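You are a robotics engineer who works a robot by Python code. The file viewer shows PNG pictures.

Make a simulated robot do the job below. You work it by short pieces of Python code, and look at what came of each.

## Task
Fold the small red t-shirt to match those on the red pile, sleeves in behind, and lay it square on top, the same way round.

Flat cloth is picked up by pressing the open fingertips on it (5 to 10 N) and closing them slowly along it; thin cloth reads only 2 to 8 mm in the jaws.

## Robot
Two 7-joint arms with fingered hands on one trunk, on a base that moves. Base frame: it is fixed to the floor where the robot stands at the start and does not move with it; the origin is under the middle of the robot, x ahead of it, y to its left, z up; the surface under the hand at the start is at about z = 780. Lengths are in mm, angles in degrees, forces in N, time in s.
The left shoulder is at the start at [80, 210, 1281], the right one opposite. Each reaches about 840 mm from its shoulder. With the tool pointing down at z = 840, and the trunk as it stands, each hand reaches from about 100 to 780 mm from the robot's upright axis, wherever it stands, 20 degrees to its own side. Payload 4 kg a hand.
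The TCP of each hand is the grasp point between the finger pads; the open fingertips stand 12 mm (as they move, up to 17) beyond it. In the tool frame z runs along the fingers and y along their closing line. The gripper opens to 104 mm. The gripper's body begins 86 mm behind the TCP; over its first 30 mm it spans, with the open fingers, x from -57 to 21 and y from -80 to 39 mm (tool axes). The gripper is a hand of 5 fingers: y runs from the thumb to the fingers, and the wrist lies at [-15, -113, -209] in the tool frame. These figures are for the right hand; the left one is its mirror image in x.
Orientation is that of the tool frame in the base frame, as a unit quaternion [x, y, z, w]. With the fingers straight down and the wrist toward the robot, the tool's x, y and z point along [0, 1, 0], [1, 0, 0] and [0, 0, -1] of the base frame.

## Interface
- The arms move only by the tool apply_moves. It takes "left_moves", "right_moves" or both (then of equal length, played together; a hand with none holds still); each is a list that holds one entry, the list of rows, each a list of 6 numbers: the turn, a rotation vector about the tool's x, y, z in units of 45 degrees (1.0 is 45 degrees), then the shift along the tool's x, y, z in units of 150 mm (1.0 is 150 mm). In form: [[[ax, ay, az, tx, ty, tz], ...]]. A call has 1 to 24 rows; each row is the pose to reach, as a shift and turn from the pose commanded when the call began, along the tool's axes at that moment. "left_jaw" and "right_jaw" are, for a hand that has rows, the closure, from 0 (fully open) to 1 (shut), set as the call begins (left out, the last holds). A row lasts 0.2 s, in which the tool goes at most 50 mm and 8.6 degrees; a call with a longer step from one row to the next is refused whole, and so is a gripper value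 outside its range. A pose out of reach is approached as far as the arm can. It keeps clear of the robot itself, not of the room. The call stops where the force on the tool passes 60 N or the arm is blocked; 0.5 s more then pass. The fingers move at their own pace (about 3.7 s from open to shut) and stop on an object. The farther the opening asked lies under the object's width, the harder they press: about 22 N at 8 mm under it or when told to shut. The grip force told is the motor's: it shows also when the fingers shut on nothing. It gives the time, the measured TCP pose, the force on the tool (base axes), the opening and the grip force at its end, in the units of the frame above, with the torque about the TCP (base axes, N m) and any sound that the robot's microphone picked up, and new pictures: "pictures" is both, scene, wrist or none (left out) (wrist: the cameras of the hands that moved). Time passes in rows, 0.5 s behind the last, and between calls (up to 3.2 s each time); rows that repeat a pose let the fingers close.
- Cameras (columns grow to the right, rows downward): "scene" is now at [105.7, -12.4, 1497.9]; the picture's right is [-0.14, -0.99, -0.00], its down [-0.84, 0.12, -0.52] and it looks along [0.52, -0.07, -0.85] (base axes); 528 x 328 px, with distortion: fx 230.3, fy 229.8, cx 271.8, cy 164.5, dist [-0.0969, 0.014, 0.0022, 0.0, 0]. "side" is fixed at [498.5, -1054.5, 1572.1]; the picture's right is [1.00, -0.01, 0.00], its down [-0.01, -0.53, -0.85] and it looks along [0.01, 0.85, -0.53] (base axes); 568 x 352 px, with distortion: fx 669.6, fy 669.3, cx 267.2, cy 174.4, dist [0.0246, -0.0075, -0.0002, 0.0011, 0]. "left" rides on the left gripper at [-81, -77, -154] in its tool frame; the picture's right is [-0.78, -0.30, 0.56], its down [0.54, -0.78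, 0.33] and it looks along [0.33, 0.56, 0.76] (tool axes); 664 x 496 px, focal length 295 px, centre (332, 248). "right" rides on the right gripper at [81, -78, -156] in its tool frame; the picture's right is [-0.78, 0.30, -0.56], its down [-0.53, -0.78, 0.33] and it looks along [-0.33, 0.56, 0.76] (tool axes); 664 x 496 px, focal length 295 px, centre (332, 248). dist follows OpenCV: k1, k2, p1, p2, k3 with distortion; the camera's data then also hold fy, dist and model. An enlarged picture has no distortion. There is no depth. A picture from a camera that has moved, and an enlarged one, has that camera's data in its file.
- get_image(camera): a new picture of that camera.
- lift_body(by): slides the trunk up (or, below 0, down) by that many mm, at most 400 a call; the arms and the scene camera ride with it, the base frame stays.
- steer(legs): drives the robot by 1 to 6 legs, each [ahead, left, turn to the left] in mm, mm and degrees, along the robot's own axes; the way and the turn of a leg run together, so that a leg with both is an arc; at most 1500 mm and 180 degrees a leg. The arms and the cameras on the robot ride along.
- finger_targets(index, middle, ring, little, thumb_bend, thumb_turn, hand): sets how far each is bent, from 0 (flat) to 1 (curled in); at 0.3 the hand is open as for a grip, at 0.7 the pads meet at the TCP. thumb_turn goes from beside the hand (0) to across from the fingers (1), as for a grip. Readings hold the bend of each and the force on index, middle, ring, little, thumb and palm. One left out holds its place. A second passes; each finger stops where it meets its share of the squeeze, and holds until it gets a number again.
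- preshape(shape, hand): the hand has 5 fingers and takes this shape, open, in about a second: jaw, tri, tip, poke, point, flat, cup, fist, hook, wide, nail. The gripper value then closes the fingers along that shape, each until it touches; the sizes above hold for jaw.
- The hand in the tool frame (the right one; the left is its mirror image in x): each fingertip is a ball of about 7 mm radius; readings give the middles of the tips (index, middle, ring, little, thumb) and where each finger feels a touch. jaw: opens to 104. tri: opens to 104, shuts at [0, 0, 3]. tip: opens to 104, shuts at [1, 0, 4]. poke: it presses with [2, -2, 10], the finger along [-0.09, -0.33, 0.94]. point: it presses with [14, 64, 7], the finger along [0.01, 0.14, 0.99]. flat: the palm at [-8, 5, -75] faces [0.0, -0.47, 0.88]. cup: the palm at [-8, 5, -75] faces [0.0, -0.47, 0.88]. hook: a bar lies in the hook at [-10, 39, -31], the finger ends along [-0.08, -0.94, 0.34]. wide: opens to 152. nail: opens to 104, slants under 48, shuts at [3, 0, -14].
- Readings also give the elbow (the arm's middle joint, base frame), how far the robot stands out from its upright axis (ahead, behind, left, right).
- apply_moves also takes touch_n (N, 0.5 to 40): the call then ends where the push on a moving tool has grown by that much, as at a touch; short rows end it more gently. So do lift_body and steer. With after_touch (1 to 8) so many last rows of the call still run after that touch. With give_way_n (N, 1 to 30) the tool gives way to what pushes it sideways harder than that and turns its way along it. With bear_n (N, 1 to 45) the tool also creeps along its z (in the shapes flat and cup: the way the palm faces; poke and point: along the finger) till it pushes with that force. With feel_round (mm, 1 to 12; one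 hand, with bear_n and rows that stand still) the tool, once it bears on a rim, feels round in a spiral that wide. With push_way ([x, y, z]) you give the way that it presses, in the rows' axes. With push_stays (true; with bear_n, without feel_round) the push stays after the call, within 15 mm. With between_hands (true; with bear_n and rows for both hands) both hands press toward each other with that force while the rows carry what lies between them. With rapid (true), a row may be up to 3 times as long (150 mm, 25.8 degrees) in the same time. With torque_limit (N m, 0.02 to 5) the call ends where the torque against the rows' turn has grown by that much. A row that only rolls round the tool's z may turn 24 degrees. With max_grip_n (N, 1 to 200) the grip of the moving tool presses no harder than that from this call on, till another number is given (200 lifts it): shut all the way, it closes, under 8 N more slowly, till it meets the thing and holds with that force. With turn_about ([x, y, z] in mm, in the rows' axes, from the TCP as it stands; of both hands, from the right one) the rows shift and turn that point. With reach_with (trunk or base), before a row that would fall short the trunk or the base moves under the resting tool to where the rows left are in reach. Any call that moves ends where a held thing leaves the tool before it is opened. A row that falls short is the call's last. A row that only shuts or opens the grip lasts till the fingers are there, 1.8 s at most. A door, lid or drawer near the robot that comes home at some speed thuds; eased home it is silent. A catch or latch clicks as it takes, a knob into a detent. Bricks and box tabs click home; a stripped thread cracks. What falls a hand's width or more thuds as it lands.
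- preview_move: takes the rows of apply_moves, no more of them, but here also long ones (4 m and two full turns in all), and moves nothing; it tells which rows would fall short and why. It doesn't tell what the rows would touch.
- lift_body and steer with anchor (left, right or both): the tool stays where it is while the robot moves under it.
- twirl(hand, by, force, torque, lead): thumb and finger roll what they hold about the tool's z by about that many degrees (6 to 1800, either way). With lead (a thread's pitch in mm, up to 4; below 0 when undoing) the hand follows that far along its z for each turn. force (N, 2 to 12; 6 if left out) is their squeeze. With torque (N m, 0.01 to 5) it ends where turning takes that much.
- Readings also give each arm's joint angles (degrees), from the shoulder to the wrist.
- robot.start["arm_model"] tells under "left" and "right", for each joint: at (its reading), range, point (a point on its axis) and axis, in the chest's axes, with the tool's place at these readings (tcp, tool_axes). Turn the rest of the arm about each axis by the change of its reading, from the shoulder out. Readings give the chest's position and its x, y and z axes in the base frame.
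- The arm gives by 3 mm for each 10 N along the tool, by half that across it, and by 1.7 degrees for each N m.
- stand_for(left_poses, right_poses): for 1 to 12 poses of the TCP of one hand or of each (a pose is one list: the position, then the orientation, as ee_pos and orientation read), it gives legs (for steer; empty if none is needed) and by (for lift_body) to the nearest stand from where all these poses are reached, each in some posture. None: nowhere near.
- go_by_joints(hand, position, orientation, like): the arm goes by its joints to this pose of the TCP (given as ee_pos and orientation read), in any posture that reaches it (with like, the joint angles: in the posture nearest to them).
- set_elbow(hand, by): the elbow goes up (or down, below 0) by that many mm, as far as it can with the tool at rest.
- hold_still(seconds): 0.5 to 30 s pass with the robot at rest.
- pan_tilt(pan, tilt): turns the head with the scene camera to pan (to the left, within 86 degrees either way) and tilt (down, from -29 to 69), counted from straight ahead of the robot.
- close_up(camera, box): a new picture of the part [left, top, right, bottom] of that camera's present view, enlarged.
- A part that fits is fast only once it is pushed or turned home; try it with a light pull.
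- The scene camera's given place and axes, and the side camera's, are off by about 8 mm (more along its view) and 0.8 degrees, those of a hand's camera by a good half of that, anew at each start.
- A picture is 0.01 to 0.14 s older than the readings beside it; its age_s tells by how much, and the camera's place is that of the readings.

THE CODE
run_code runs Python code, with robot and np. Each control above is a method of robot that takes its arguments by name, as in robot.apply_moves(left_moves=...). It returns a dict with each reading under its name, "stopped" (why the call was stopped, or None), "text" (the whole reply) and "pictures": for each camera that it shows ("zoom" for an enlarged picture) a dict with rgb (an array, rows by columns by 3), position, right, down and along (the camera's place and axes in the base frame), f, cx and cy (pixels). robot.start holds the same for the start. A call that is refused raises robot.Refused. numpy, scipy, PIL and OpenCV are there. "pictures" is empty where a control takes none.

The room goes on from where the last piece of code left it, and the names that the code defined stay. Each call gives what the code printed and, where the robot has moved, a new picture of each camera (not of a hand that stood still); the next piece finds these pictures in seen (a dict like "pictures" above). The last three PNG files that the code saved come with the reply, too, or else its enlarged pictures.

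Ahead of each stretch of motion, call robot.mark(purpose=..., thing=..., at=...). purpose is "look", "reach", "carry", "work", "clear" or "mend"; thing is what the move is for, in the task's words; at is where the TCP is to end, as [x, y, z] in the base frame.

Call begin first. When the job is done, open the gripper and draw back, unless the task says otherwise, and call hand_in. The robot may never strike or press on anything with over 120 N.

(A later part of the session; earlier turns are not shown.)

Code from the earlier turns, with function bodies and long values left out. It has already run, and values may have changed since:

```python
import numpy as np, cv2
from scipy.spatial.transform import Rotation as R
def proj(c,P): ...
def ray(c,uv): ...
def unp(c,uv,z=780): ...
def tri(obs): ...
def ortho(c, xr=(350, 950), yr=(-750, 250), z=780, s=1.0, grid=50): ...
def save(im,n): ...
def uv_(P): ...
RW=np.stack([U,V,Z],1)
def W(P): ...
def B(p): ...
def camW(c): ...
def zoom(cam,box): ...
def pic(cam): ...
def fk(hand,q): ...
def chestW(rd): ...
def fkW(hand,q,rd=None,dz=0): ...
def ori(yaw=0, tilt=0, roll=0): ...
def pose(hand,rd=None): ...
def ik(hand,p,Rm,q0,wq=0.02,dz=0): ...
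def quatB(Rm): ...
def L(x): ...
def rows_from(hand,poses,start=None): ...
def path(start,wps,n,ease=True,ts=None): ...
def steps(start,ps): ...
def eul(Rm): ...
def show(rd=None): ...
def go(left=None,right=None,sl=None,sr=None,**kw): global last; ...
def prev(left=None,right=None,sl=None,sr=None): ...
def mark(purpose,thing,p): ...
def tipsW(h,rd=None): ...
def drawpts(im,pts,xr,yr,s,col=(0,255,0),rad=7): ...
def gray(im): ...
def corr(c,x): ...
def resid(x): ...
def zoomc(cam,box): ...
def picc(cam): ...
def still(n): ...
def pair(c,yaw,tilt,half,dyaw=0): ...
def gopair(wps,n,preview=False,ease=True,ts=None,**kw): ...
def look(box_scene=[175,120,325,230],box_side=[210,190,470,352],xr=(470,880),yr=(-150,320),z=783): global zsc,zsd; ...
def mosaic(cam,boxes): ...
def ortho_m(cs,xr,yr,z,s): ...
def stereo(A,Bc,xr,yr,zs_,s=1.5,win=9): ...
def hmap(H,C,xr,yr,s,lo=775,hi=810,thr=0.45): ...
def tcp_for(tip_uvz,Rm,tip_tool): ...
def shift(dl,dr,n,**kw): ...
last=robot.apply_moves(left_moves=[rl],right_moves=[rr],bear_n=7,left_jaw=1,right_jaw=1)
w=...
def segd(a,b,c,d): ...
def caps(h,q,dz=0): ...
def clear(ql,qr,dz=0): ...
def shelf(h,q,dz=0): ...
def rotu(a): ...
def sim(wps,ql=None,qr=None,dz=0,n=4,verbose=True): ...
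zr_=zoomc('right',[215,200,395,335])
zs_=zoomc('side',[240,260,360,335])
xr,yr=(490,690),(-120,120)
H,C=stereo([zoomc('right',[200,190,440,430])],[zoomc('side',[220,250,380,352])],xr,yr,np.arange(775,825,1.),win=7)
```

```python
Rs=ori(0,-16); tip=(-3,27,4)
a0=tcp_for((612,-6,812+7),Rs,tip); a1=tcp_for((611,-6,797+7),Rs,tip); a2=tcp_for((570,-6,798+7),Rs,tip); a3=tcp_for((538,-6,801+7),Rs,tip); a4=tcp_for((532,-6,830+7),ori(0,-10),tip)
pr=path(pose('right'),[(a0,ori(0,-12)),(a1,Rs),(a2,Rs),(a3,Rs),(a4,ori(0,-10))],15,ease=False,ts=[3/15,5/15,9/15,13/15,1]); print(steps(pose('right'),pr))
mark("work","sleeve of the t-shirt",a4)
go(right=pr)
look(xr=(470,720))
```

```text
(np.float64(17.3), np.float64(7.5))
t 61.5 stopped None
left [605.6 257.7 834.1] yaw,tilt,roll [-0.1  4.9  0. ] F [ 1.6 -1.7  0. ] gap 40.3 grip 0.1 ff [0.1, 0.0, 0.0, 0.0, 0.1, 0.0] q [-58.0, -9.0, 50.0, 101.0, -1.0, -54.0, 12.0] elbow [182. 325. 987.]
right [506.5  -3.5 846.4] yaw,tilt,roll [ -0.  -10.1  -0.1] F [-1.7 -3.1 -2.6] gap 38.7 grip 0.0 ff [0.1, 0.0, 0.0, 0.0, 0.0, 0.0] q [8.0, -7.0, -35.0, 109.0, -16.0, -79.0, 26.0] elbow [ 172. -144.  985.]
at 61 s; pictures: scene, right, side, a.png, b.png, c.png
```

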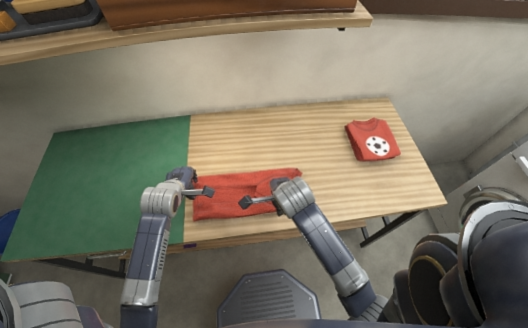

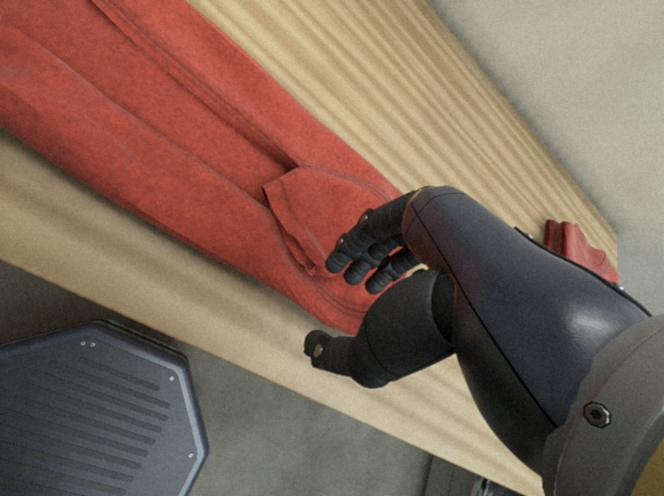

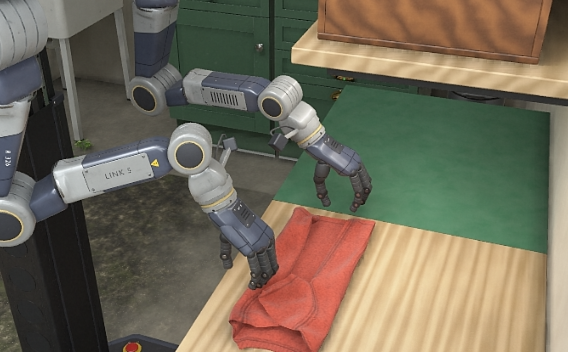

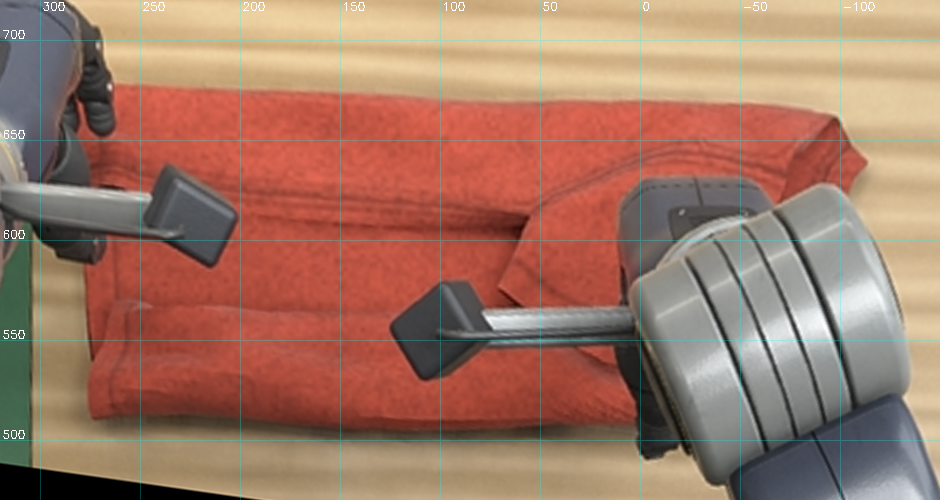

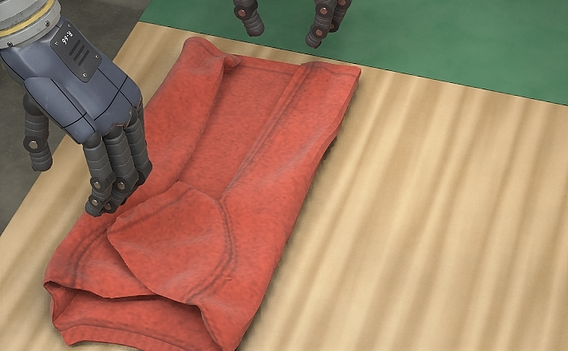

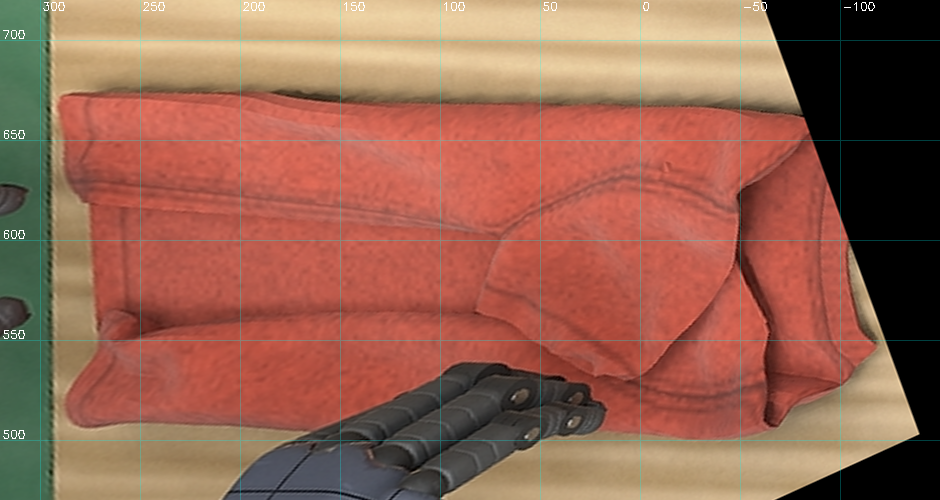

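```python
OV=None
def chestW(rd):
    if OV is not None: return np.array([OV[0],OV[1],1281.]), R.from_euler('z',OV[2],degrees=True).as_matrix()
    return W(rd['chest position']), RW.T@np.array(rd['chest axes']).T
for dz in (0,-100):
  print('B',dz)
  yl,yr_=-80,85
  sim([(((650,269,797),rotu(-8)@ori(yl)),((535,269,797),rotu(-8)@ori(yr_))),(((650,100,930),rotu(12)@ori(yl)),((535,100,930),rotu(12)@ori(yr_))),(((650,-70,825),rotu(30)@ori(yl)),((535,-70,825),rotu(30)@ori(yr_)))],n=6,dz=dz)
  print('C',dz)
  sim([(((535,269,797),rotu(-8)@ori(yl)),((650,269,797),rotu(-8)@ori(yr_))),(((535,100,930),rotu(12)@ori(yl)),((650,100,930),rotu(12)@ori(yr_))),(((535,-70,825),rotu(30)@ori(yl)),((650,-70,825),rotu(30)@ori(yr_)))],n=6,dz=dz)
qn=[25,10,-45,85,0,-55,15]
for ov in ((160,-300,45),(160,-220,40),(160,-150,30),(160,-60,20)):
  OV=ov
  for yl,yr_ in ((55,120),(40,110),(20,105),(0,95)):
    print(ov,yl,yr_)
    sim([(((530,70,800),ori(yl)),((648,72,800),ori(yr_)))],ql=qn,qr=qn,n=5,dz=-60,verbose=False)
    ql,qr=sim([(((530,70,800),ori(yl)),((648,72,800),ori(yr_)))],ql=qn,qr=qn,n=5,dz=-60,verbose=False)
    sim([(((530,70,800),ori(yl)),((648,72,800),ori(yr_)))],ql=ql,qr=qr,n=1,dz=-60)
OV=None
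```

```text
B 0
L [  -4   36   45   50   16  -96 -111] 0 R [-25  39 -45  52  41 -57 -31] 0 clear (8, 'upper', 'cam') shelf 259 248
L [ -36   41   34   75    2 -101  -73] 0 R [ 14  16 -35  97  52 -85 -56] 0 clear (16, 'upper', 'cam') shelf 95 164
L [-43  63  20  12 -17 -65 -44] 0 R [  38   13  -19   67   68 -101 -104] 0 clear (33, 'cam', 'hand') shelf 178 327
C 0
L [-100  -34   87   78   81  -72  -86] 0 R [-36  62 -27   5  53 -49 -62] 0 clear (8, 'hand', 'hand') shelf 282 197
L [ -66   30   60  102   -2 -108  -74] 0 R [  2  35 -22  70  57 -82 -64] 0 clear (33, 'hand', 'hand') shelf 129 142
L [-70  44  45  54 -28 -79 -47] 0 R [  22   36  -12   35   72  -93 -109] 0 clear (33, 'hand', 'hand') shelf 211 290
B -100
L [  -7   39   43   67   19 -111 -100] 0 R [-22  43 -43  67  39 -73 -24] 0 clear (-15, 'upper', 'cam') shelf 265 248
L [ -32   50   26   80    3 -115  -67] 0 R [ 10  28 -31 105  57 -95 -40] 0 clear (9, 'upper', 'cam') shelf 95 164
L [-45  62  15  33 -11 -85 -45] 0 R [  36   14  -15   85   72 -109  -86] 0 clear (27, 'fore', 'hand') shelf 190 327
C -100
L [-100  -37   96   93   80  -83  -72] 0 R [-27  59 -34  34  48 -66 -44] 0 clear (8, 'hand', 'hand') shelf 282 233
L [ -71   63   74  107  -40 -115  -97] 0 R [  4  44 -23  77  61 -91 -51] 0 clear (33, 'hand', 'hand') shelf 129 142
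L [-81  61  69  65 -51 -86 -59] 0 R [  25   35  -13   57   74 -100  -90] 0 clear (33, 'hand', 'hand') shelf 211 315
(160, -300, 45) 55 120
L [ -4  29 -45  76 -11 -77  59] 0 R [ 11  53 -40  36  66 -69 -73] 0 clear (16, 'cam', 'cam') shelf 296 225
(160, -300, 45) 40 110
L [  3  27 -47  79  -4 -69  41] 0 R [ 14  49 -41  45  61 -64 -59] 0 clear (27, 'cam', 'cam') shelf 307 241
(160, -300, 45) 20 105
L [ 10  27 -49  80  11 -62  15] 0 R [ 15  47 -42  48  58 -62 -53] 0 clear (42, 'hand', 'hand') shelf 315 244
(160, -300, 45) 0 95
L [ 15  31 -50  76  31 -60 -13] 0 R [ 16  44 -43  54  51 -59 -39] 0 clear (39, 'hand', 'hand') shelf 317 244
(160, -220, 40) 55 120
L [ -7  25 -48  82 -16 -85  68] 0 R [ 19  46 -44  51  64 -74 -72] 0 clear (16, 'cam', 'cam') shelf 296 230
(160, -220, 40) 40 110
L [  0  21 -50  87 -12 -76  51] 0 R [ 21  42 -44  58  59 -70 -60] 0 clear (27, 'cam', 'cam') shelf 307 240
(160, -220, 40) 20 105
L [  9  19 -51  89   0 -67  25] 0 R [ 22  40 -45  61  56 -68 -54] 0 clear (42, 'hand', 'hand') shelf 315 244
(160, -220, 40) 0 95
L [ 16  21 -52  88  18 -63  -2] 0 R [ 24  37 -46  66  49 -65 -42] 0 clear (39, 'hand', 'hand') shelf 317 244
(160, -150, 30) 55 120
L [ -6  19 -50  88 -22 -94  77] 0 R [ 15  45 -46  53  66 -77 -75] 0 clear (16, 'cam', 'cam') shelf 296 235
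(160, -150, 30) 40 110
L [  2  14 -52  93 -21 -84  60] 0 R [ 18  41 -47  60  61 -73 -64] 0 clear (27, 'cam', 'cam') shelf 307 244
(160, -150, 30) 20 105
L [ 12   9 -53  98 -12 -71  33] 0 R [ 19  39 -47  63  59 -71 -59] 0 clear (42, 'hand', 'hand') shelf 315 244
(160, -150, 30) 0 95
L [ 20   8 -52  98   4 -66   4] 0 R [ 21  36 -48  68  52 -67 -47] 0 clear (39, 'hand', 'hand') shelf 317 244
(160, -60, 20) 55 120
L [ -13   20  -50   88  -22 -104   91] 0 R [ 16  44 -48  56  67 -82 -80] 0 clear (16, 'cam', 'cam') shelf 296 244
(160, -60, 20) 40 110
L [ -4  14 -55  94 -25 -94  75] 0 R [ 19  40 -48  63  63 -78 -71] 0 clear (27, 'cam', 'cam') shelf 307 244
(160, -60, 20) 20 105
L [  8   5 -57 100 -23 -79  49] 0 R [ 20  38 -48  65  61 -76 -65] 0 clear (42, 'hand', 'hand') shelf 315 244
(160, -60, 20) 0 95
L [ 16   0 -54 103 -11 -68  18] 0 R [ 22  34 -49  71  55 -72 -55] 0 clear (39, 'hand', 'hand') shelf 317 244
at 61 s; pictures: none, as the robot has not moved
```

```python
YL,YR=-78,88
RLh=rotu(-10)@ori(YL); RRh=rotu(-8)@ori(YR)
gl=np.array([650,272,826.]); gr=np.array([531,270,828.])
pl=path(pose('left'),[((635,285,845),rotu(-5)@ori(-55)),(gl,RLh)],15,ts=[0.55,1]); pr=path(pose('right'),[((515,120,862),rotu(-4)@ori(50,-4)),(gr,RRh)],15,ts=[0.55,1])
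print(steps(pose('left'),pl),steps(pose('right'),pr)); prev(pl,pr)
sim(list(zip(pl,pr))[2::3],n=2)
```

```text
(np.float64(6.3), np.float64(7.8)) (np.float64(25.4), np.float64(7.4))
every row is in reach
left fingertips at the last pose, as now bent (base frame): [[694.0, -5.0, 827.0], [710.0, -8.0, 827.0], [727.0, -11.0, 830.0], [743.0, -13.0, 842.0], [708.0, 48.0, 819.0]]
right fingertips at the last pose, as now bent (base frame): [[598.0, 89.0, 820.0], [613.0, 82.0, 821.0], [628.0, 76.0, 825.0], [643.0, 74.0, 836.0], [582.0, 36.0, 829.0]]
L [-51   2  62  97  20 -63 -33] 0 R [  6  -5 -36 109 -11 -77  15] 0 clear (73, 'cam', 'cam') shelf 244 253
L [-28  19  58  86  23 -85 -71] 0 R [  3   2 -40 105  -2 -76   2] 0 clear (86, 'upper', 'cam') shelf 222 242
L [-14  29  51  73  19 -97 -90] 0 R [ -3  14 -43  95  12 -75  -9] 0 clear (33, 'upper', 'cam') shelf 213 223
L [  -7   34   47   62   18 -101 -102] 0 R [-14  29 -44  76  28 -69 -20] 0 clear (5, 'upper', 'cam') shelf 225 215
L [  -4   36   46   55   18 -101 -108] 0 R [-24  40 -43  57  41 -63 -33] 0 clear (-7, 'upper', 'cam') shelf 239 218
at 61 s; pictures: scene, side
```

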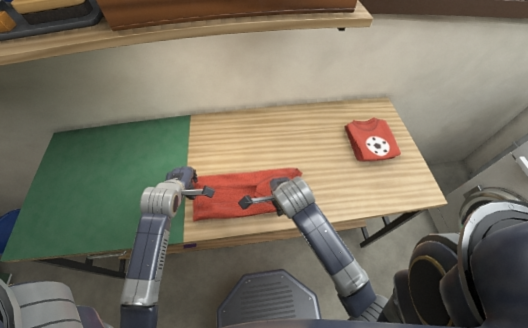

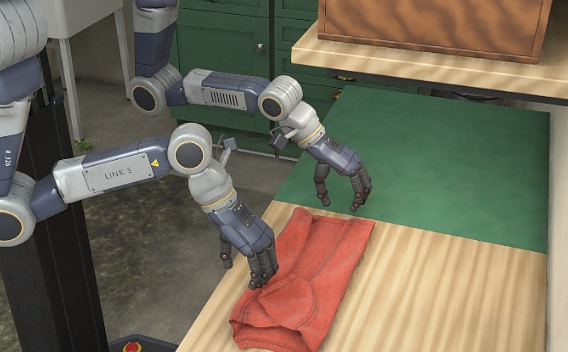

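```python
qa=np.array(last['left_joint angles'])
for q0 in ([40,35,-40,60,40,-60,-50],[30,30,-15,60,40,-70,-70],[20,30,5,60,30,-80,-80]):
    qb,e=ik('left',gl+[0,0,10],RLh,np.array(q0,float)); print(np.round(qb),round(e,1))
    for s in np.linspace(0,1,6):
        p,Rm,pts=fkW('left',qa+(qb-qa)*s); print('  ',round(s,1),np.round(p),'wrist',np.round(pts[5]),'elbow',np.round(pts[3]),eul(Rm),clear(qa+(qb-qa)*s,last['right_joint angles']))
    sim([((gl,RLh),(gr,RRh)),(((650,269,797),RLh),((531,269,797),RRh)),(((650,100,930),rotu(10)@ori(YL)),((531,100,930),rotu(10)@ori(YR))),(((648,-70,825),rotu(24)@ori(YL)),((529,-70,825),rotu(24)@ori(YR)))],ql=qb,n=6)
```

```text
[ 38.  35. -37.  57.  67. -85. -88.] 0.0
   0.0 [604. 258. 835.] wrist [ 473.  274. 1034.] elbow [181. 326. 986.] [-0.2  4.9 -0.1] (55, 'cam', 'cam')
   0.2 [586. 182. 799.] wrist [ 501.  251. 1011.] elbow [204. 286. 981.] [-14.4  -3.9  -8.2] (30, 'cam', 'cam')
   0.4 [600. 131. 806.] wrist [ 545.  244. 1009.] elbow [247. 269. 981.] [-32.2  -1.9 -14.1] (32, 'cam', 'cam')
   0.6 [629. 128. 826.] wrist [ 594.  267. 1017.] elbow [295. 282. 988.] [-50.8   4.5 -13.2] (73, 'cam', 'cam')
   0.8 [652. 178. 838.] wrist [ 631.  326. 1024.] elbow [ 331.  325. 1002.] [-66.6   8.7  -7.6] (147, 'cam', 'cam')
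   1.0 [650. 272. 836.] wrist [ 641.  421. 1022.] elbow [ 342.  389. 1025.] [-78.2   9.8  -2.1] (236, 'upper', 'cam')
L [ 38  35 -37  55  67 -84 -90] 0 R [-24  40 -44  57  42 -63 -32] 0 clear (32, 'cam', 'hand') shelf 241 218
L [ 36  34 -37  49  68 -81 -94] 0 R [-25  39 -44  52  43 -58 -35] 0 clear (32, 'cam', 'hand') shelf 266 248
L [ 13  43 -46  76  48 -86 -43] 0 R [ 13  18 -35  97  52 -87 -56] 0 clear (30, 'cam', 'hand') shelf 97 159
L [-28  58 -49  27  44 -64 -32] 0 R [  37   11  -20   73   63 -101 -103] 0 clear (30, 'cam', 'hand') shelf 182 304
[ 28.  32. -17.  57.  55. -91. -92.] 0.0
   0.0 [604. 258. 835.] wrist [ 473.  274. 1034.] elbow [181. 326. 986.] [-0.2  4.9 -0.1] (55, 'cam', 'cam')
   0.2 [582. 207. 792.] wrist [ 500.  262. 1009.] elbow [202. 287. 981.] [-12.8  -5.8  -5.3] (44, 'cam', 'cam')
   0.4 [588. 169. 787.] wrist [ 540.  263. 1001.] elbow [240. 267. 981.] [-29.   -6.8 -11.4] (50, 'cam', 'cam')
   0.6 [613. 164. 802.] wrist [ 585.  287. 1005.] elbow [285. 271. 986.] [-47.2  -1.3 -13.1] (87, 'cam', 'cam')
   0.8 [639. 200. 821.] wrist [ 623.  339. 1014.] elbow [325. 301. 998.] [-64.3   5.3  -9.1] (156, 'cam', 'cam')
   1.0 [650. 272. 836.] wrist [ 641.  421. 1022.] elbow [ 348.  352. 1015.] [-78.2   9.8  -2.1] (206, 'upper', 'cam')
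L [ 27  32 -17  55  55 -90 -93] 0 R [-24  40 -44  57  42 -63 -32] 0 clear (32, 'cam', 'hand') shelf 241 218
L [ 27  32 -17  49  56 -86 -97] 0 R [-25  39 -44  52  43 -58 -35] 0 clear (32, 'cam', 'hand') shelf 267 248
L [  3  38 -28  76  38 -91 -49] 0 R [ 13  18 -35  97  52 -87 -56] 0 clear (30, 'cam', 'hand') shelf 97 159
L [-31  56 -33  27  31 -66 -35] 0 R [  37   11  -20   73   63 -101 -103] 0 clear (30, 'cam', 'hand') shelf 186 304
[ 16.  31.   4.  57.  44. -96. -95.] 0.0
   0.0 [604. 258. 835.] wrist [ 473.  274. 1034.] elbow [181. 326. 986.] [-0.2  4.9 -0.1] (55, 'cam', 'cam')
   0.2 [580. 230. 788.] wrist [ 500.  272. 1009.] elbow [201. 287. 981.] [-11.6  -7.   -2.7] (56, 'cam', 'cam')
   0.4 [581. 203. 776.] wrist [537. 279. 998.] elbow [237. 264. 981.] [-26.8 -10.5  -8.6] (67, 'cam', 'cam')
   0.6 [601. 196. 786.] wrist [579. 304. 998.] elbow [282. 260. 986.] [-44.5  -6.1 -12.2] (101, 'cam', 'cam')
   0.8 [628. 220. 809.] wrist [ 617.  351. 1007.] elbow [325. 279. 997.] [-62.6   2.2 -10. ] (153, 'fore', 'cam')
   1.0 [650. 272. 836.] wrist [ 641.  421. 1022.] elbow [ 358.  319. 1013.] [-78.2   9.8  -2.1] (174, 'upper', 'cam')
L [ 16  31   4  55  44 -94 -97] 0 R [-24  40 -44  57  42 -63 -32] 0 clear (32, 'cam', 'hand') shelf 241 218
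L [  16   31    4   49   44  -90 -100] 0 R [-25  39 -44  52  43 -58 -35] 0 clear (32, 'cam', 'hand') shelf 267 248
L [ -9  36  -8  76  28 -96 -56] 0 R [ 13  18 -35  97  52 -87 -56] 0 clear (30, 'cam', 'hand') shelf 97 159
L [-35  55 -16  27  18 -67 -39] 0 R [  37   11  -20   73   63 -101 -103] 0 clear (30, 'cam', 'hand') shelf 188 304
at 61 s; pictures: none, as the robot has not moved
```

```python
mark("reach","hem of the t-shirt",gl)
last=robot.set_elbow(hand='left',by=22); show()
if W(last['left_elbow'])[1]>330:
    pl=path(pose('left'),[((635,285,845),rotu(-5)@ori(-55)),(gl,RLh)],15,ts=[0.55,1]); pr=path(pose('right'),[((515,120,862),rotu(-4)@ori(50,-4)),(gr,RRh)],15,ts=[0.55,1])
    go(pl,pr,left_jaw=0.71,right_jaw=0.71)
```

```text
t 62.7 stopped None
left [605.8 258.4 833.7] yaw,tilt,roll [-0.1  4.7  0.1] F [ 2.4 -2.2  1.3] gap 40.3 grip 0.0 ff [0.1, 0.0, 0.1, 0.0, 0.1, 0.0] q [-88.0, -23.0, 66.0, 101.0, 1.0, -54.0, 30.0] elbow [ 205.  402. 1007.]
right [506.4  -2.9 846.3] yaw,tilt,roll [ -0.  -10.3  -0.2] F [-2.2 -1.5 -3.1] gap 38.7 grip 0.1 ff [0.1, 0.1, 0.1, 0.0, 0.1, 0.0] q [8.0, -7.0, -35.0, 109.0, -16.0, -79.0, 26.0] elbow [ 172. -144.  985.]
t 69.0 stopped None
left [649.  272.  826.6] yaw,tilt,roll [-77.9   9.7  -2. ] F [ 1.9 -0.2  1.8] gap 29.2 grip 0.1 ff [0.0, 0.0, 0.0, 0.0, 0.0, 0.0] q [16.0, 30.0, 4.0, 57.0, 44.0, -95.0, -96.0] elbow [ 354.  317. 1011.]
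right [531.6 269.7 827.9] yaw,tilt,roll [87.9 -7.8 -0.7] F [-0.8 -2.8 -0.2] gap 29.7 grip 0.0 ff [0.0, 0.0, 0.1, 0.0, 0.1, 0.0] q [-23.0, 40.0, -46.0, 58.0, 42.0, -62.0, -31.0] elbow [ 399.  -82. 1042.]
at 69 s; pictures: scene, right, left, side
```

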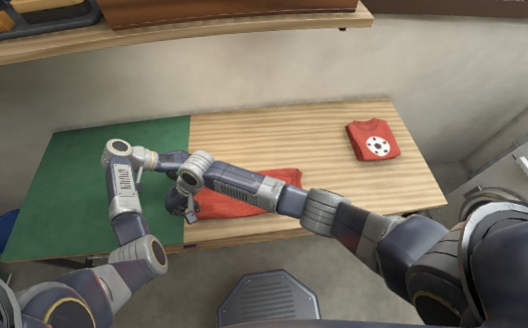

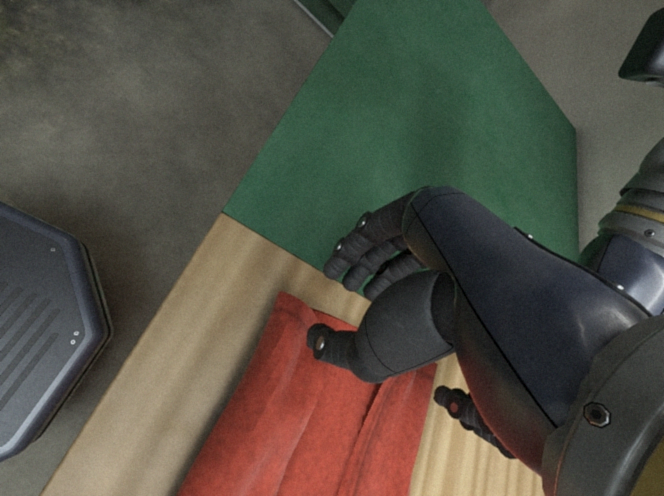

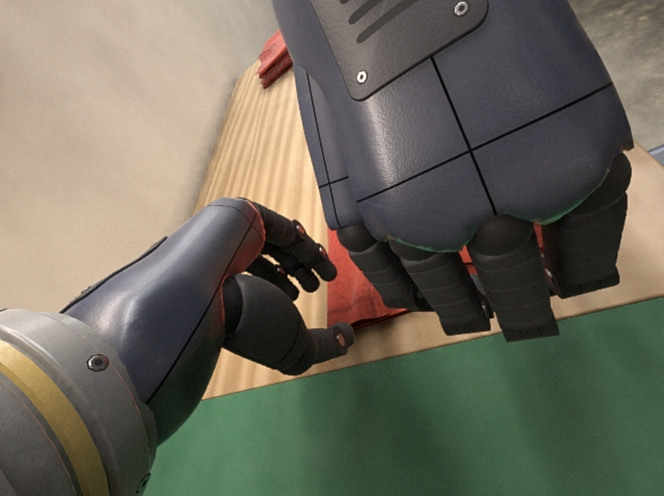

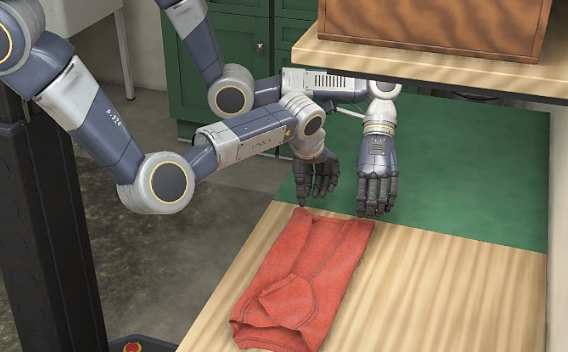

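```python
xr,yr=(480,710),(150,330)
a=drawpts(ortho(zoomc('left',[280,220,480,370]),xr,yr,z=784,s=3,grid=25),tipsW('left'),xr,yr,3)
b=drawpts(ortho(zoomc('right',[220,260,460,440]),xr,yr,z=786,s=3,grid=25),tipsW('right'),xr,yr,3)
save(np.hstack([a,b]),'a.png')
save(zoomc('side',[270,170,400,260])['rgb'],'b.png')
print(np.round(tipsW('left'),1),np.round(tipsW('right'),1))
```

```text
[[647.6 248.5 826.3]
 [665.2 253.3 825.8]
 [680.8 255.6 829.4]
 [696.  259.2 840.9]
 [644.5 293.2 820.3]] [[526.1 291.2 820.8]
 [543.7 289.6 821. ]
 [559.4 291.4 825.1]
 [575.1 294.7 836.7]
 [530.7 245.9 827.9]]
at 69 s; pictures: a.png, b.png
```

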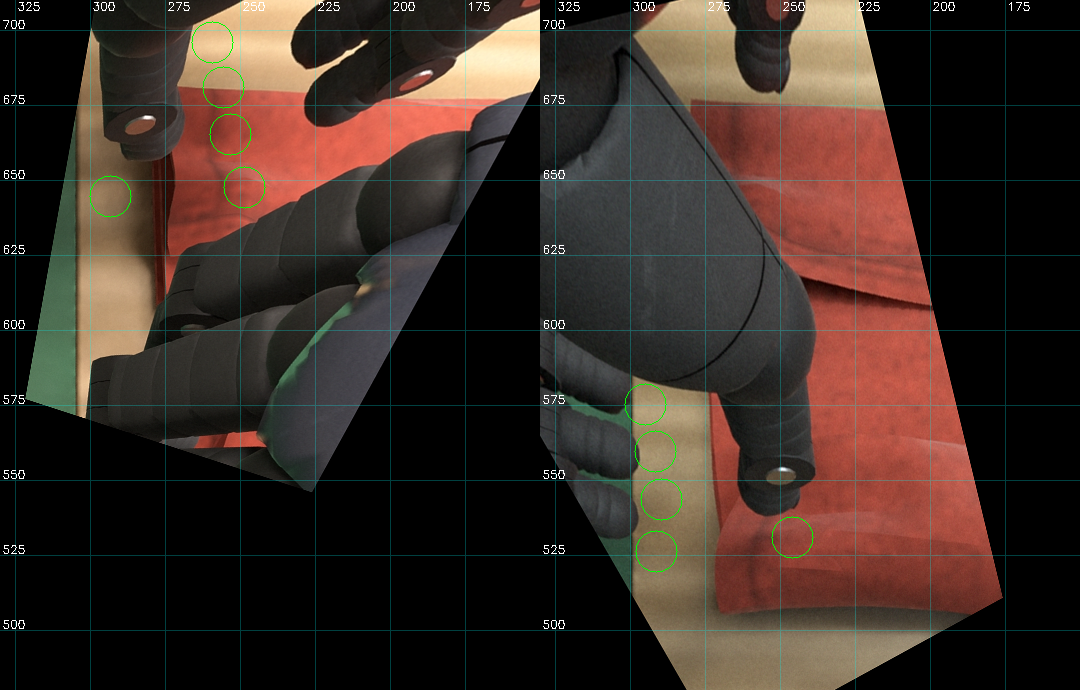

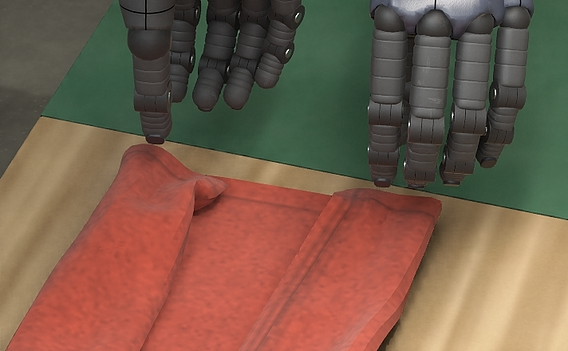

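```python
gl=np.array([649,270,797.]); gr=np.array([531.5,265.5,797.])
mark("reach","hem of the t-shirt",gr)
gopair([((gl,RLh),(gr,RRh))],3)
mark("work","hem of the t-shirt",gr-[0,12,0])
last=robot.apply_moves(left_moves=still(5),right_moves=still(5),bear_n=7); show()
print(np.round(tipsW('left'),1),np.round(tipsW('right'),1))
def slide_rows(hand,d,n,nm):
    p,Rm=pose(hand); t=Rm.T@np.array(d,float)/150
    return [[[0,0,0]+[float(x) for x in t*min(i,nm)/nm] for i in range(1,n+1)]]
last=robot.apply_moves(left_moves=slide_rows('left',[2,-11,0],9,6),right_moves=slide_rows('right',[0,-12,0],9,6),bear_n=7,left_jaw=1,right_jaw=1); show()
zoom('left',[250,220,430,355]);zoom('right',[240,230,420,365]);zoom('side',[270,170,400,260])
```

```text
(np.float64(12.1), np.float64(0.1)) (np.float64(12.7), np.float64(0.2))
t 70.1 stopped None
left [648.9 269.3 797.1] yaw,tilt,roll [-78.5   9.8  -2.1] F [ 1.3 -0.6  3.5] gap 29.2 grip 0.0 ff [0.1, 0.1, 0.0, 0.0, 0.1, 0.1] q [16.0, 30.0, 4.0, 51.0, 44.0, -91.0, -100.0] elbow [ 356.  317. 1012.]
right [530.4 265.2 797. ] yaw,tilt,roll [87.9 -8.   0. ] F [-0.9 -3.6 -0.3] gap 29.9 grip 0.1 ff [0.0, 0.0, 0.1, 0.1, 0.0, 0.0] q [-24.0, 39.0, -46.0, 54.0, 43.0, -58.0, -34.0] elbow [ 394.  -82. 1038.]
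t 71.5 stopped None
left [649.  269.  796.6] yaw,tilt,roll [-78.5   9.6  -2. ] F [0.6 1.1 6.6] gap 29.5 grip 0.1 ff [0.0, 0.0, 0.0, 0.0, 4.1, 0.0] q [16.0, 30.0, 4.0, 50.0, 44.0, -91.0, -100.0] elbow [ 356.  317. 1012.]
right [531.4 265.9 794.8] yaw,tilt,roll [87.9 -7.5 -0. ] F [-1.6 -2.6  8.3] gap 29.2 grip 0.0 ff [5.9, 0.1, 0.1, 0.0, 0.1, 0.0] q [-24.0, 39.0, -46.0, 53.0, 43.0, -58.0, -35.0] elbow [ 393.  -81. 1038.]
[[647.3 245.6 796.3]
 [665.  250.2 795.8]
 [680.6 252.4 799.4]
 [695.8 255.8 810.9]
 [644.6 290.4 790.4]] [[525.4 287.2 788.7]
 [543.4 285.8 787.9]
 [559.1 287.6 791.8]
 [575.  290.8 803.2]
 [530.4 242.1 794.7]]
t 73.7 stopped None
left [650.6 257.7 795.2] yaw,tilt,roll [-78.5   9.8  -2. ] F [-0.6  2.1  6. ] gap 0.0 grip 21.5 ff [0.0, 0.0, 0.1, 0.0, 0.1, 0.0] q [15.0, 30.0, 4.0, 50.0, 44.0, -89.0, -100.0] elbow [ 356.  314. 1011.]
right [531.3 254.1 793.7] yaw,tilt,roll [87.9 -7.4 -0.2] F [-0.5 -0.5  6.3] gap 0.0 grip 22.4 ff [0.0, 0.0, 0.0, 0.0, 0.0, 0.0] q [-22.0, 37.0, -46.0, 55.0, 42.0, -58.0, -36.0] elbow [ 388.  -91. 1033.]
at 74 s; pictures: scene, right, left, side, 112_zoom.png, 113_zoom.png, 114_zoom.png
```

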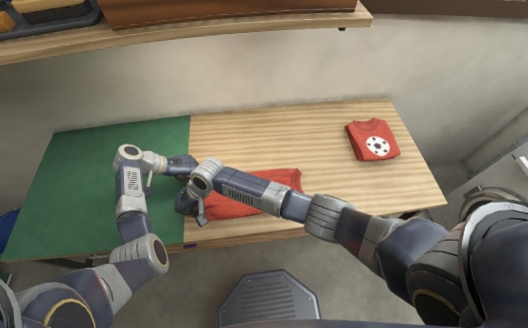

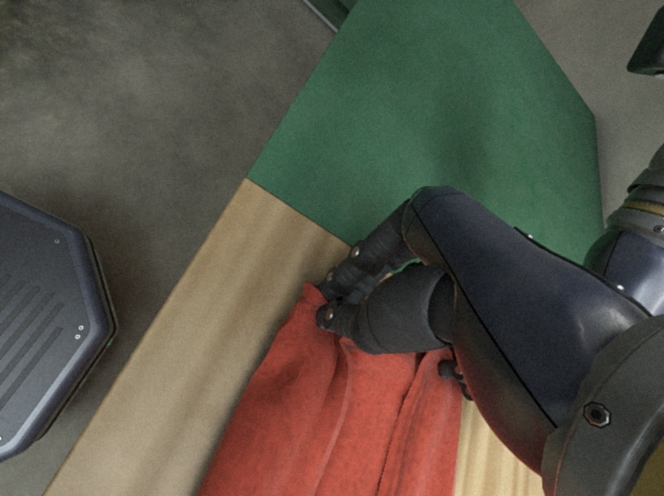

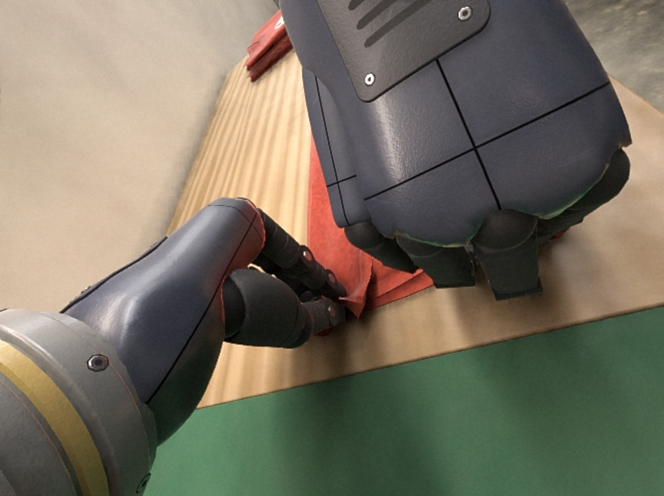

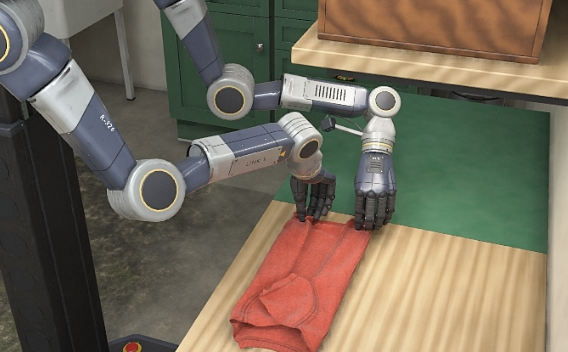

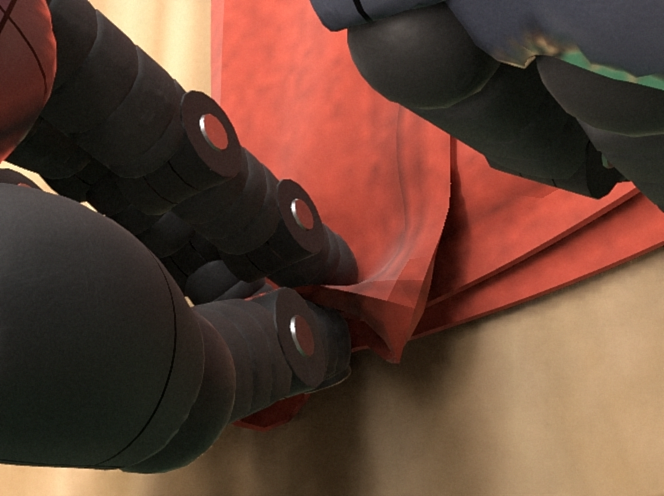

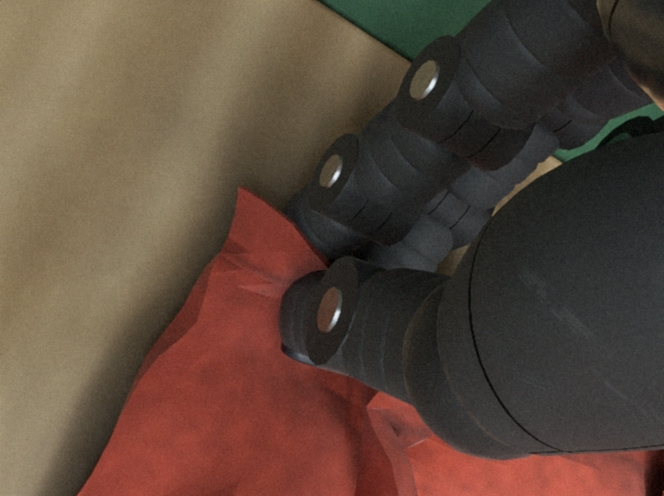

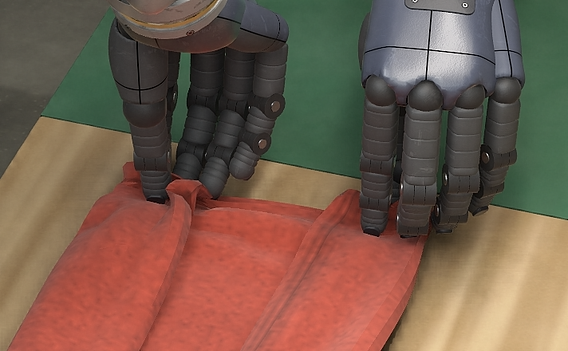

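```python
def hw(v,z,a,du=0): return (((650.6+du,v+2,z+1),rotu(a-1)@ori(YL)),((531+du,v-2,z),rotu(a+1)@ori(YR)))
mark("work","hem of the t-shirt",(524,-68,828))
gopair([hw(243,845,-5,0),hw(205,900,1,-1)],7)
zoom('side',[250,130,420,280]);zoom('left',[250,200,510,400])
```

```text
(np.float64(20.5), np.float64(1.8)) (np.float64(20.6), np.float64(1.8))
t 76.3 stopped None
left [650.3 206.4 899.4] yaw,tilt,roll [-77.7   0.1   0. ] F [-1.6 -0.5  0.2] gap 0.0 grip 21.9 ff [0.1, 0.0, 0.0, 0.0, 0.1, 0.1] q [6.0, 30.0, -1.0, 76.0, 38.0, -98.0, -75.0] elbow [ 356.  295. 1009.]
right [530.6 201.3 895.4] yaw,tilt,roll [88.2  1.3  0.1] F [-0.1 -0.6 -0.2] gap 0.0 grip 21.7 ff [0.0, 0.1, 0.1, 0.0, 0.0, 0.0] q [-6.0, 29.0, -43.0, 83.0, 44.0, -74.0, -39.0] elbow [ 360. -140. 1012.]
at 77 s; pictures: scene, right, left, side, 117_zoom.png, 118_zoom.png
```

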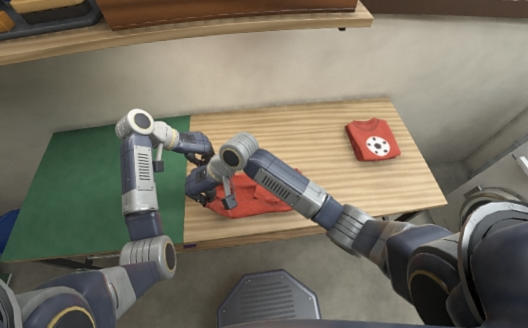

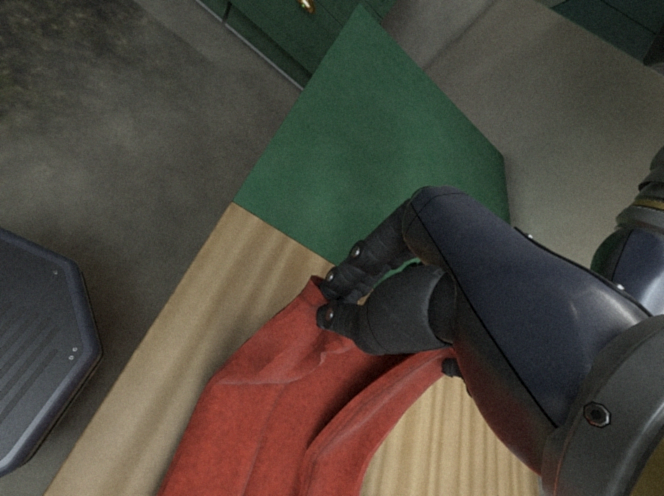

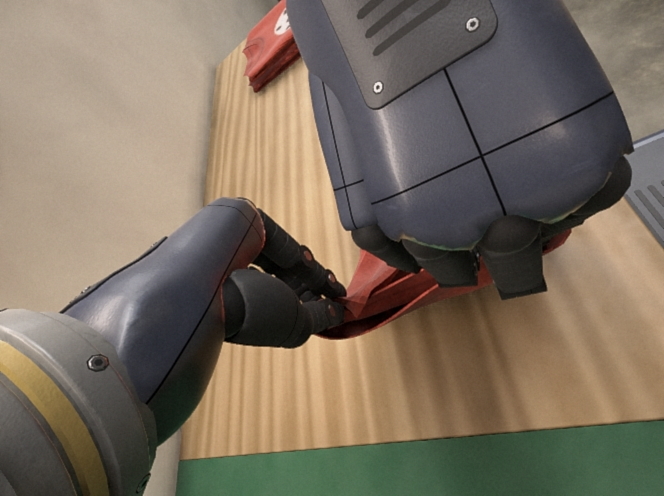

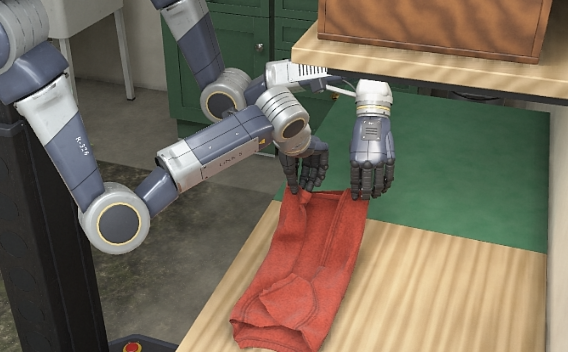

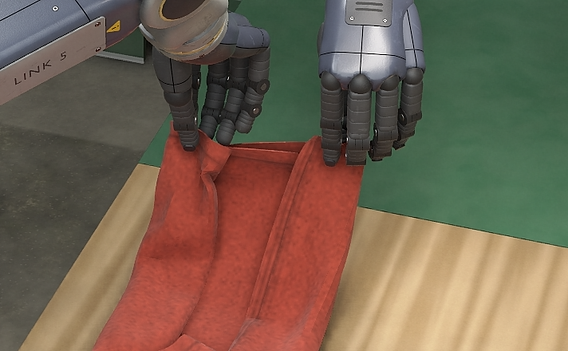

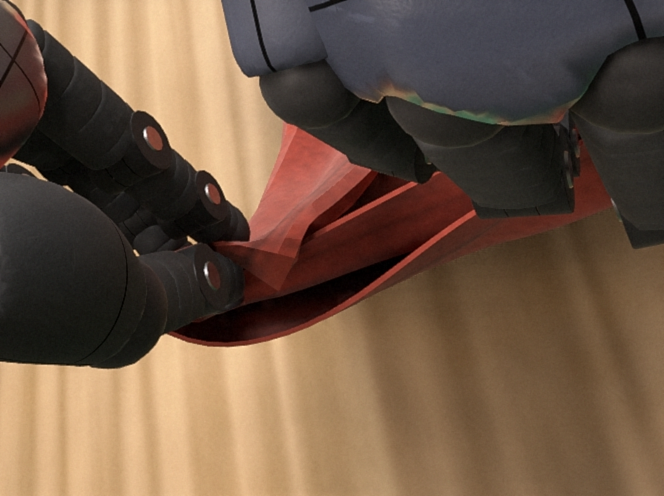

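```python
w=[hw(150,935,6,-2),hw(80,942,12,-4),hw(5,905,18,-5),hw(-45,858,23,-6),hw(-64,830,25,-7)]
gopair(w,17,preview=True)
gopair(w,17)
look(box_scene=[215,140,325,230],box_side=[210,230,400,352],xr=(470,720),yr=(-160,160),z=790)
```

```text
(np.float64(24.8), np.float64(2.0)) (np.float64(24.8), np.float64(1.9))
every row is in reach
left fingertips at the last pose, as now bent (base frame): [[572.0, -289.0, 825.0], [589.0, -291.0, 827.0], [606.0, -292.0, 832.0], [619.0, -301.0, 845.0], [581.0, -280.0, 830.0]]
right fingertips at the last pose, as now bent (base frame): [[463.0, -241.0, 827.0], [478.0, -246.0, 827.0], [491.0, -260.0, 827.0], [503.0, -268.0, 840.0], [465.0, -255.0, 822.0]]
(np.float64(24.8), np.float64(2.0)) (np.float64(24.8), np.float64(1.9))
t 84.7 stopped None
left [643.4 -61.6 831.3] yaw,tilt,roll [-79.  -23.6   4.7] F [-0.  -2.2  1.8] gap 0.0 grip 21.9 ff [0.1, 0.0, 0.0, 0.0, 0.0, 0.0] q [-32.0, 51.0, -18.0, 36.0, 18.0, -71.0, -38.0] elbow [ 416.  167. 1076.]
right [523.8 -65.4 829.3] yaw,tilt,roll [88.  26.2  0.9] F [-0.9 -1.2 -1.2] gap 0.0 grip 22.2 ff [0.0, 0.0, 0.1, 0.1, 0.0, 0.0] q [38.0, 10.0, -20.0, 74.0, 64.0, -102.0, -103.0] elbow [ 246. -165.  982.]
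at 85 s; pictures: scene, right, left, side, a.png, b.png, c.png
```

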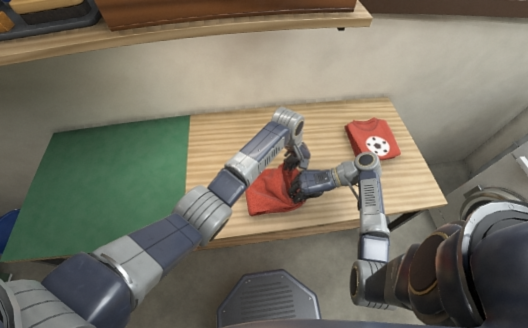

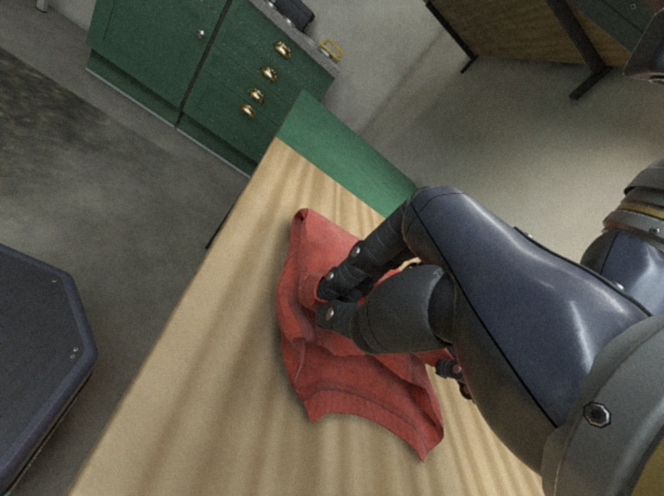

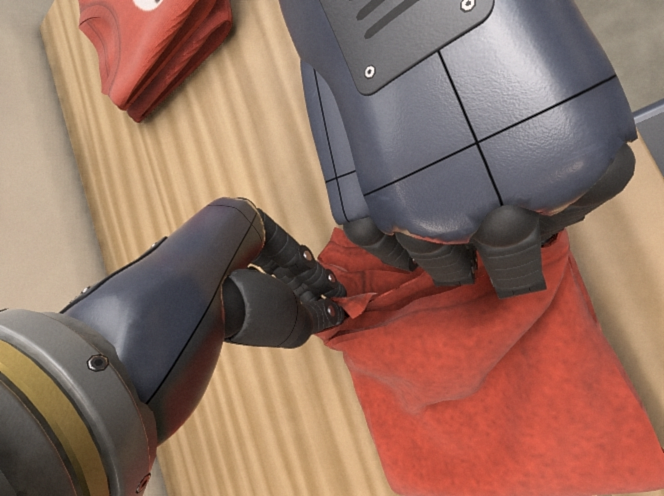

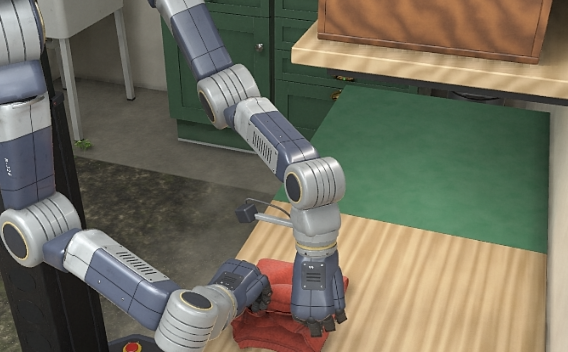

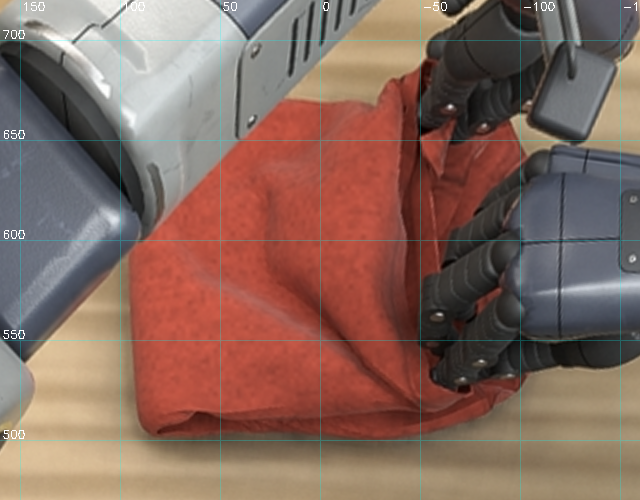

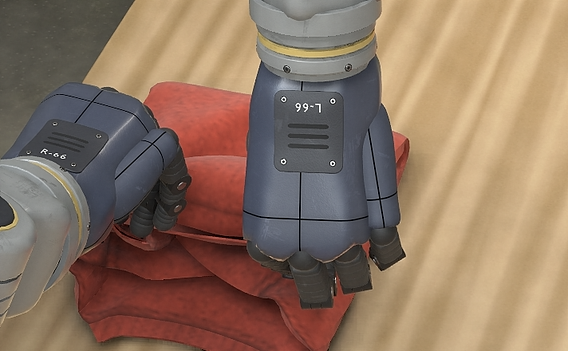

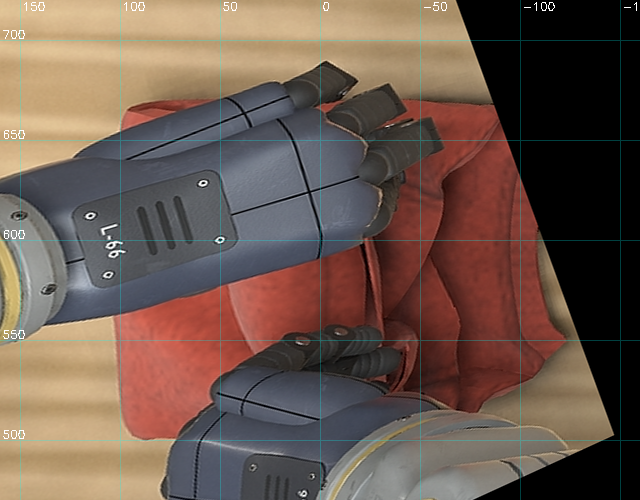

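```python
xr,yr=(470,720),(-160,160)
save(np.hstack([ortho(picc('left'),xr,yr,z=790,s=2),ortho(picc('right'),xr,yr,z=790,s=2)]),'a.png')
zpl=zoomc('left',[60,0,250,142]); save(zpl['rgb'],'b.png')
zps=zoomc('scene',[330,105,420,175]); save(zps['rgb'],'c.png')
```

```text
at 85 s; pictures: a.png, b.png, c.png
```

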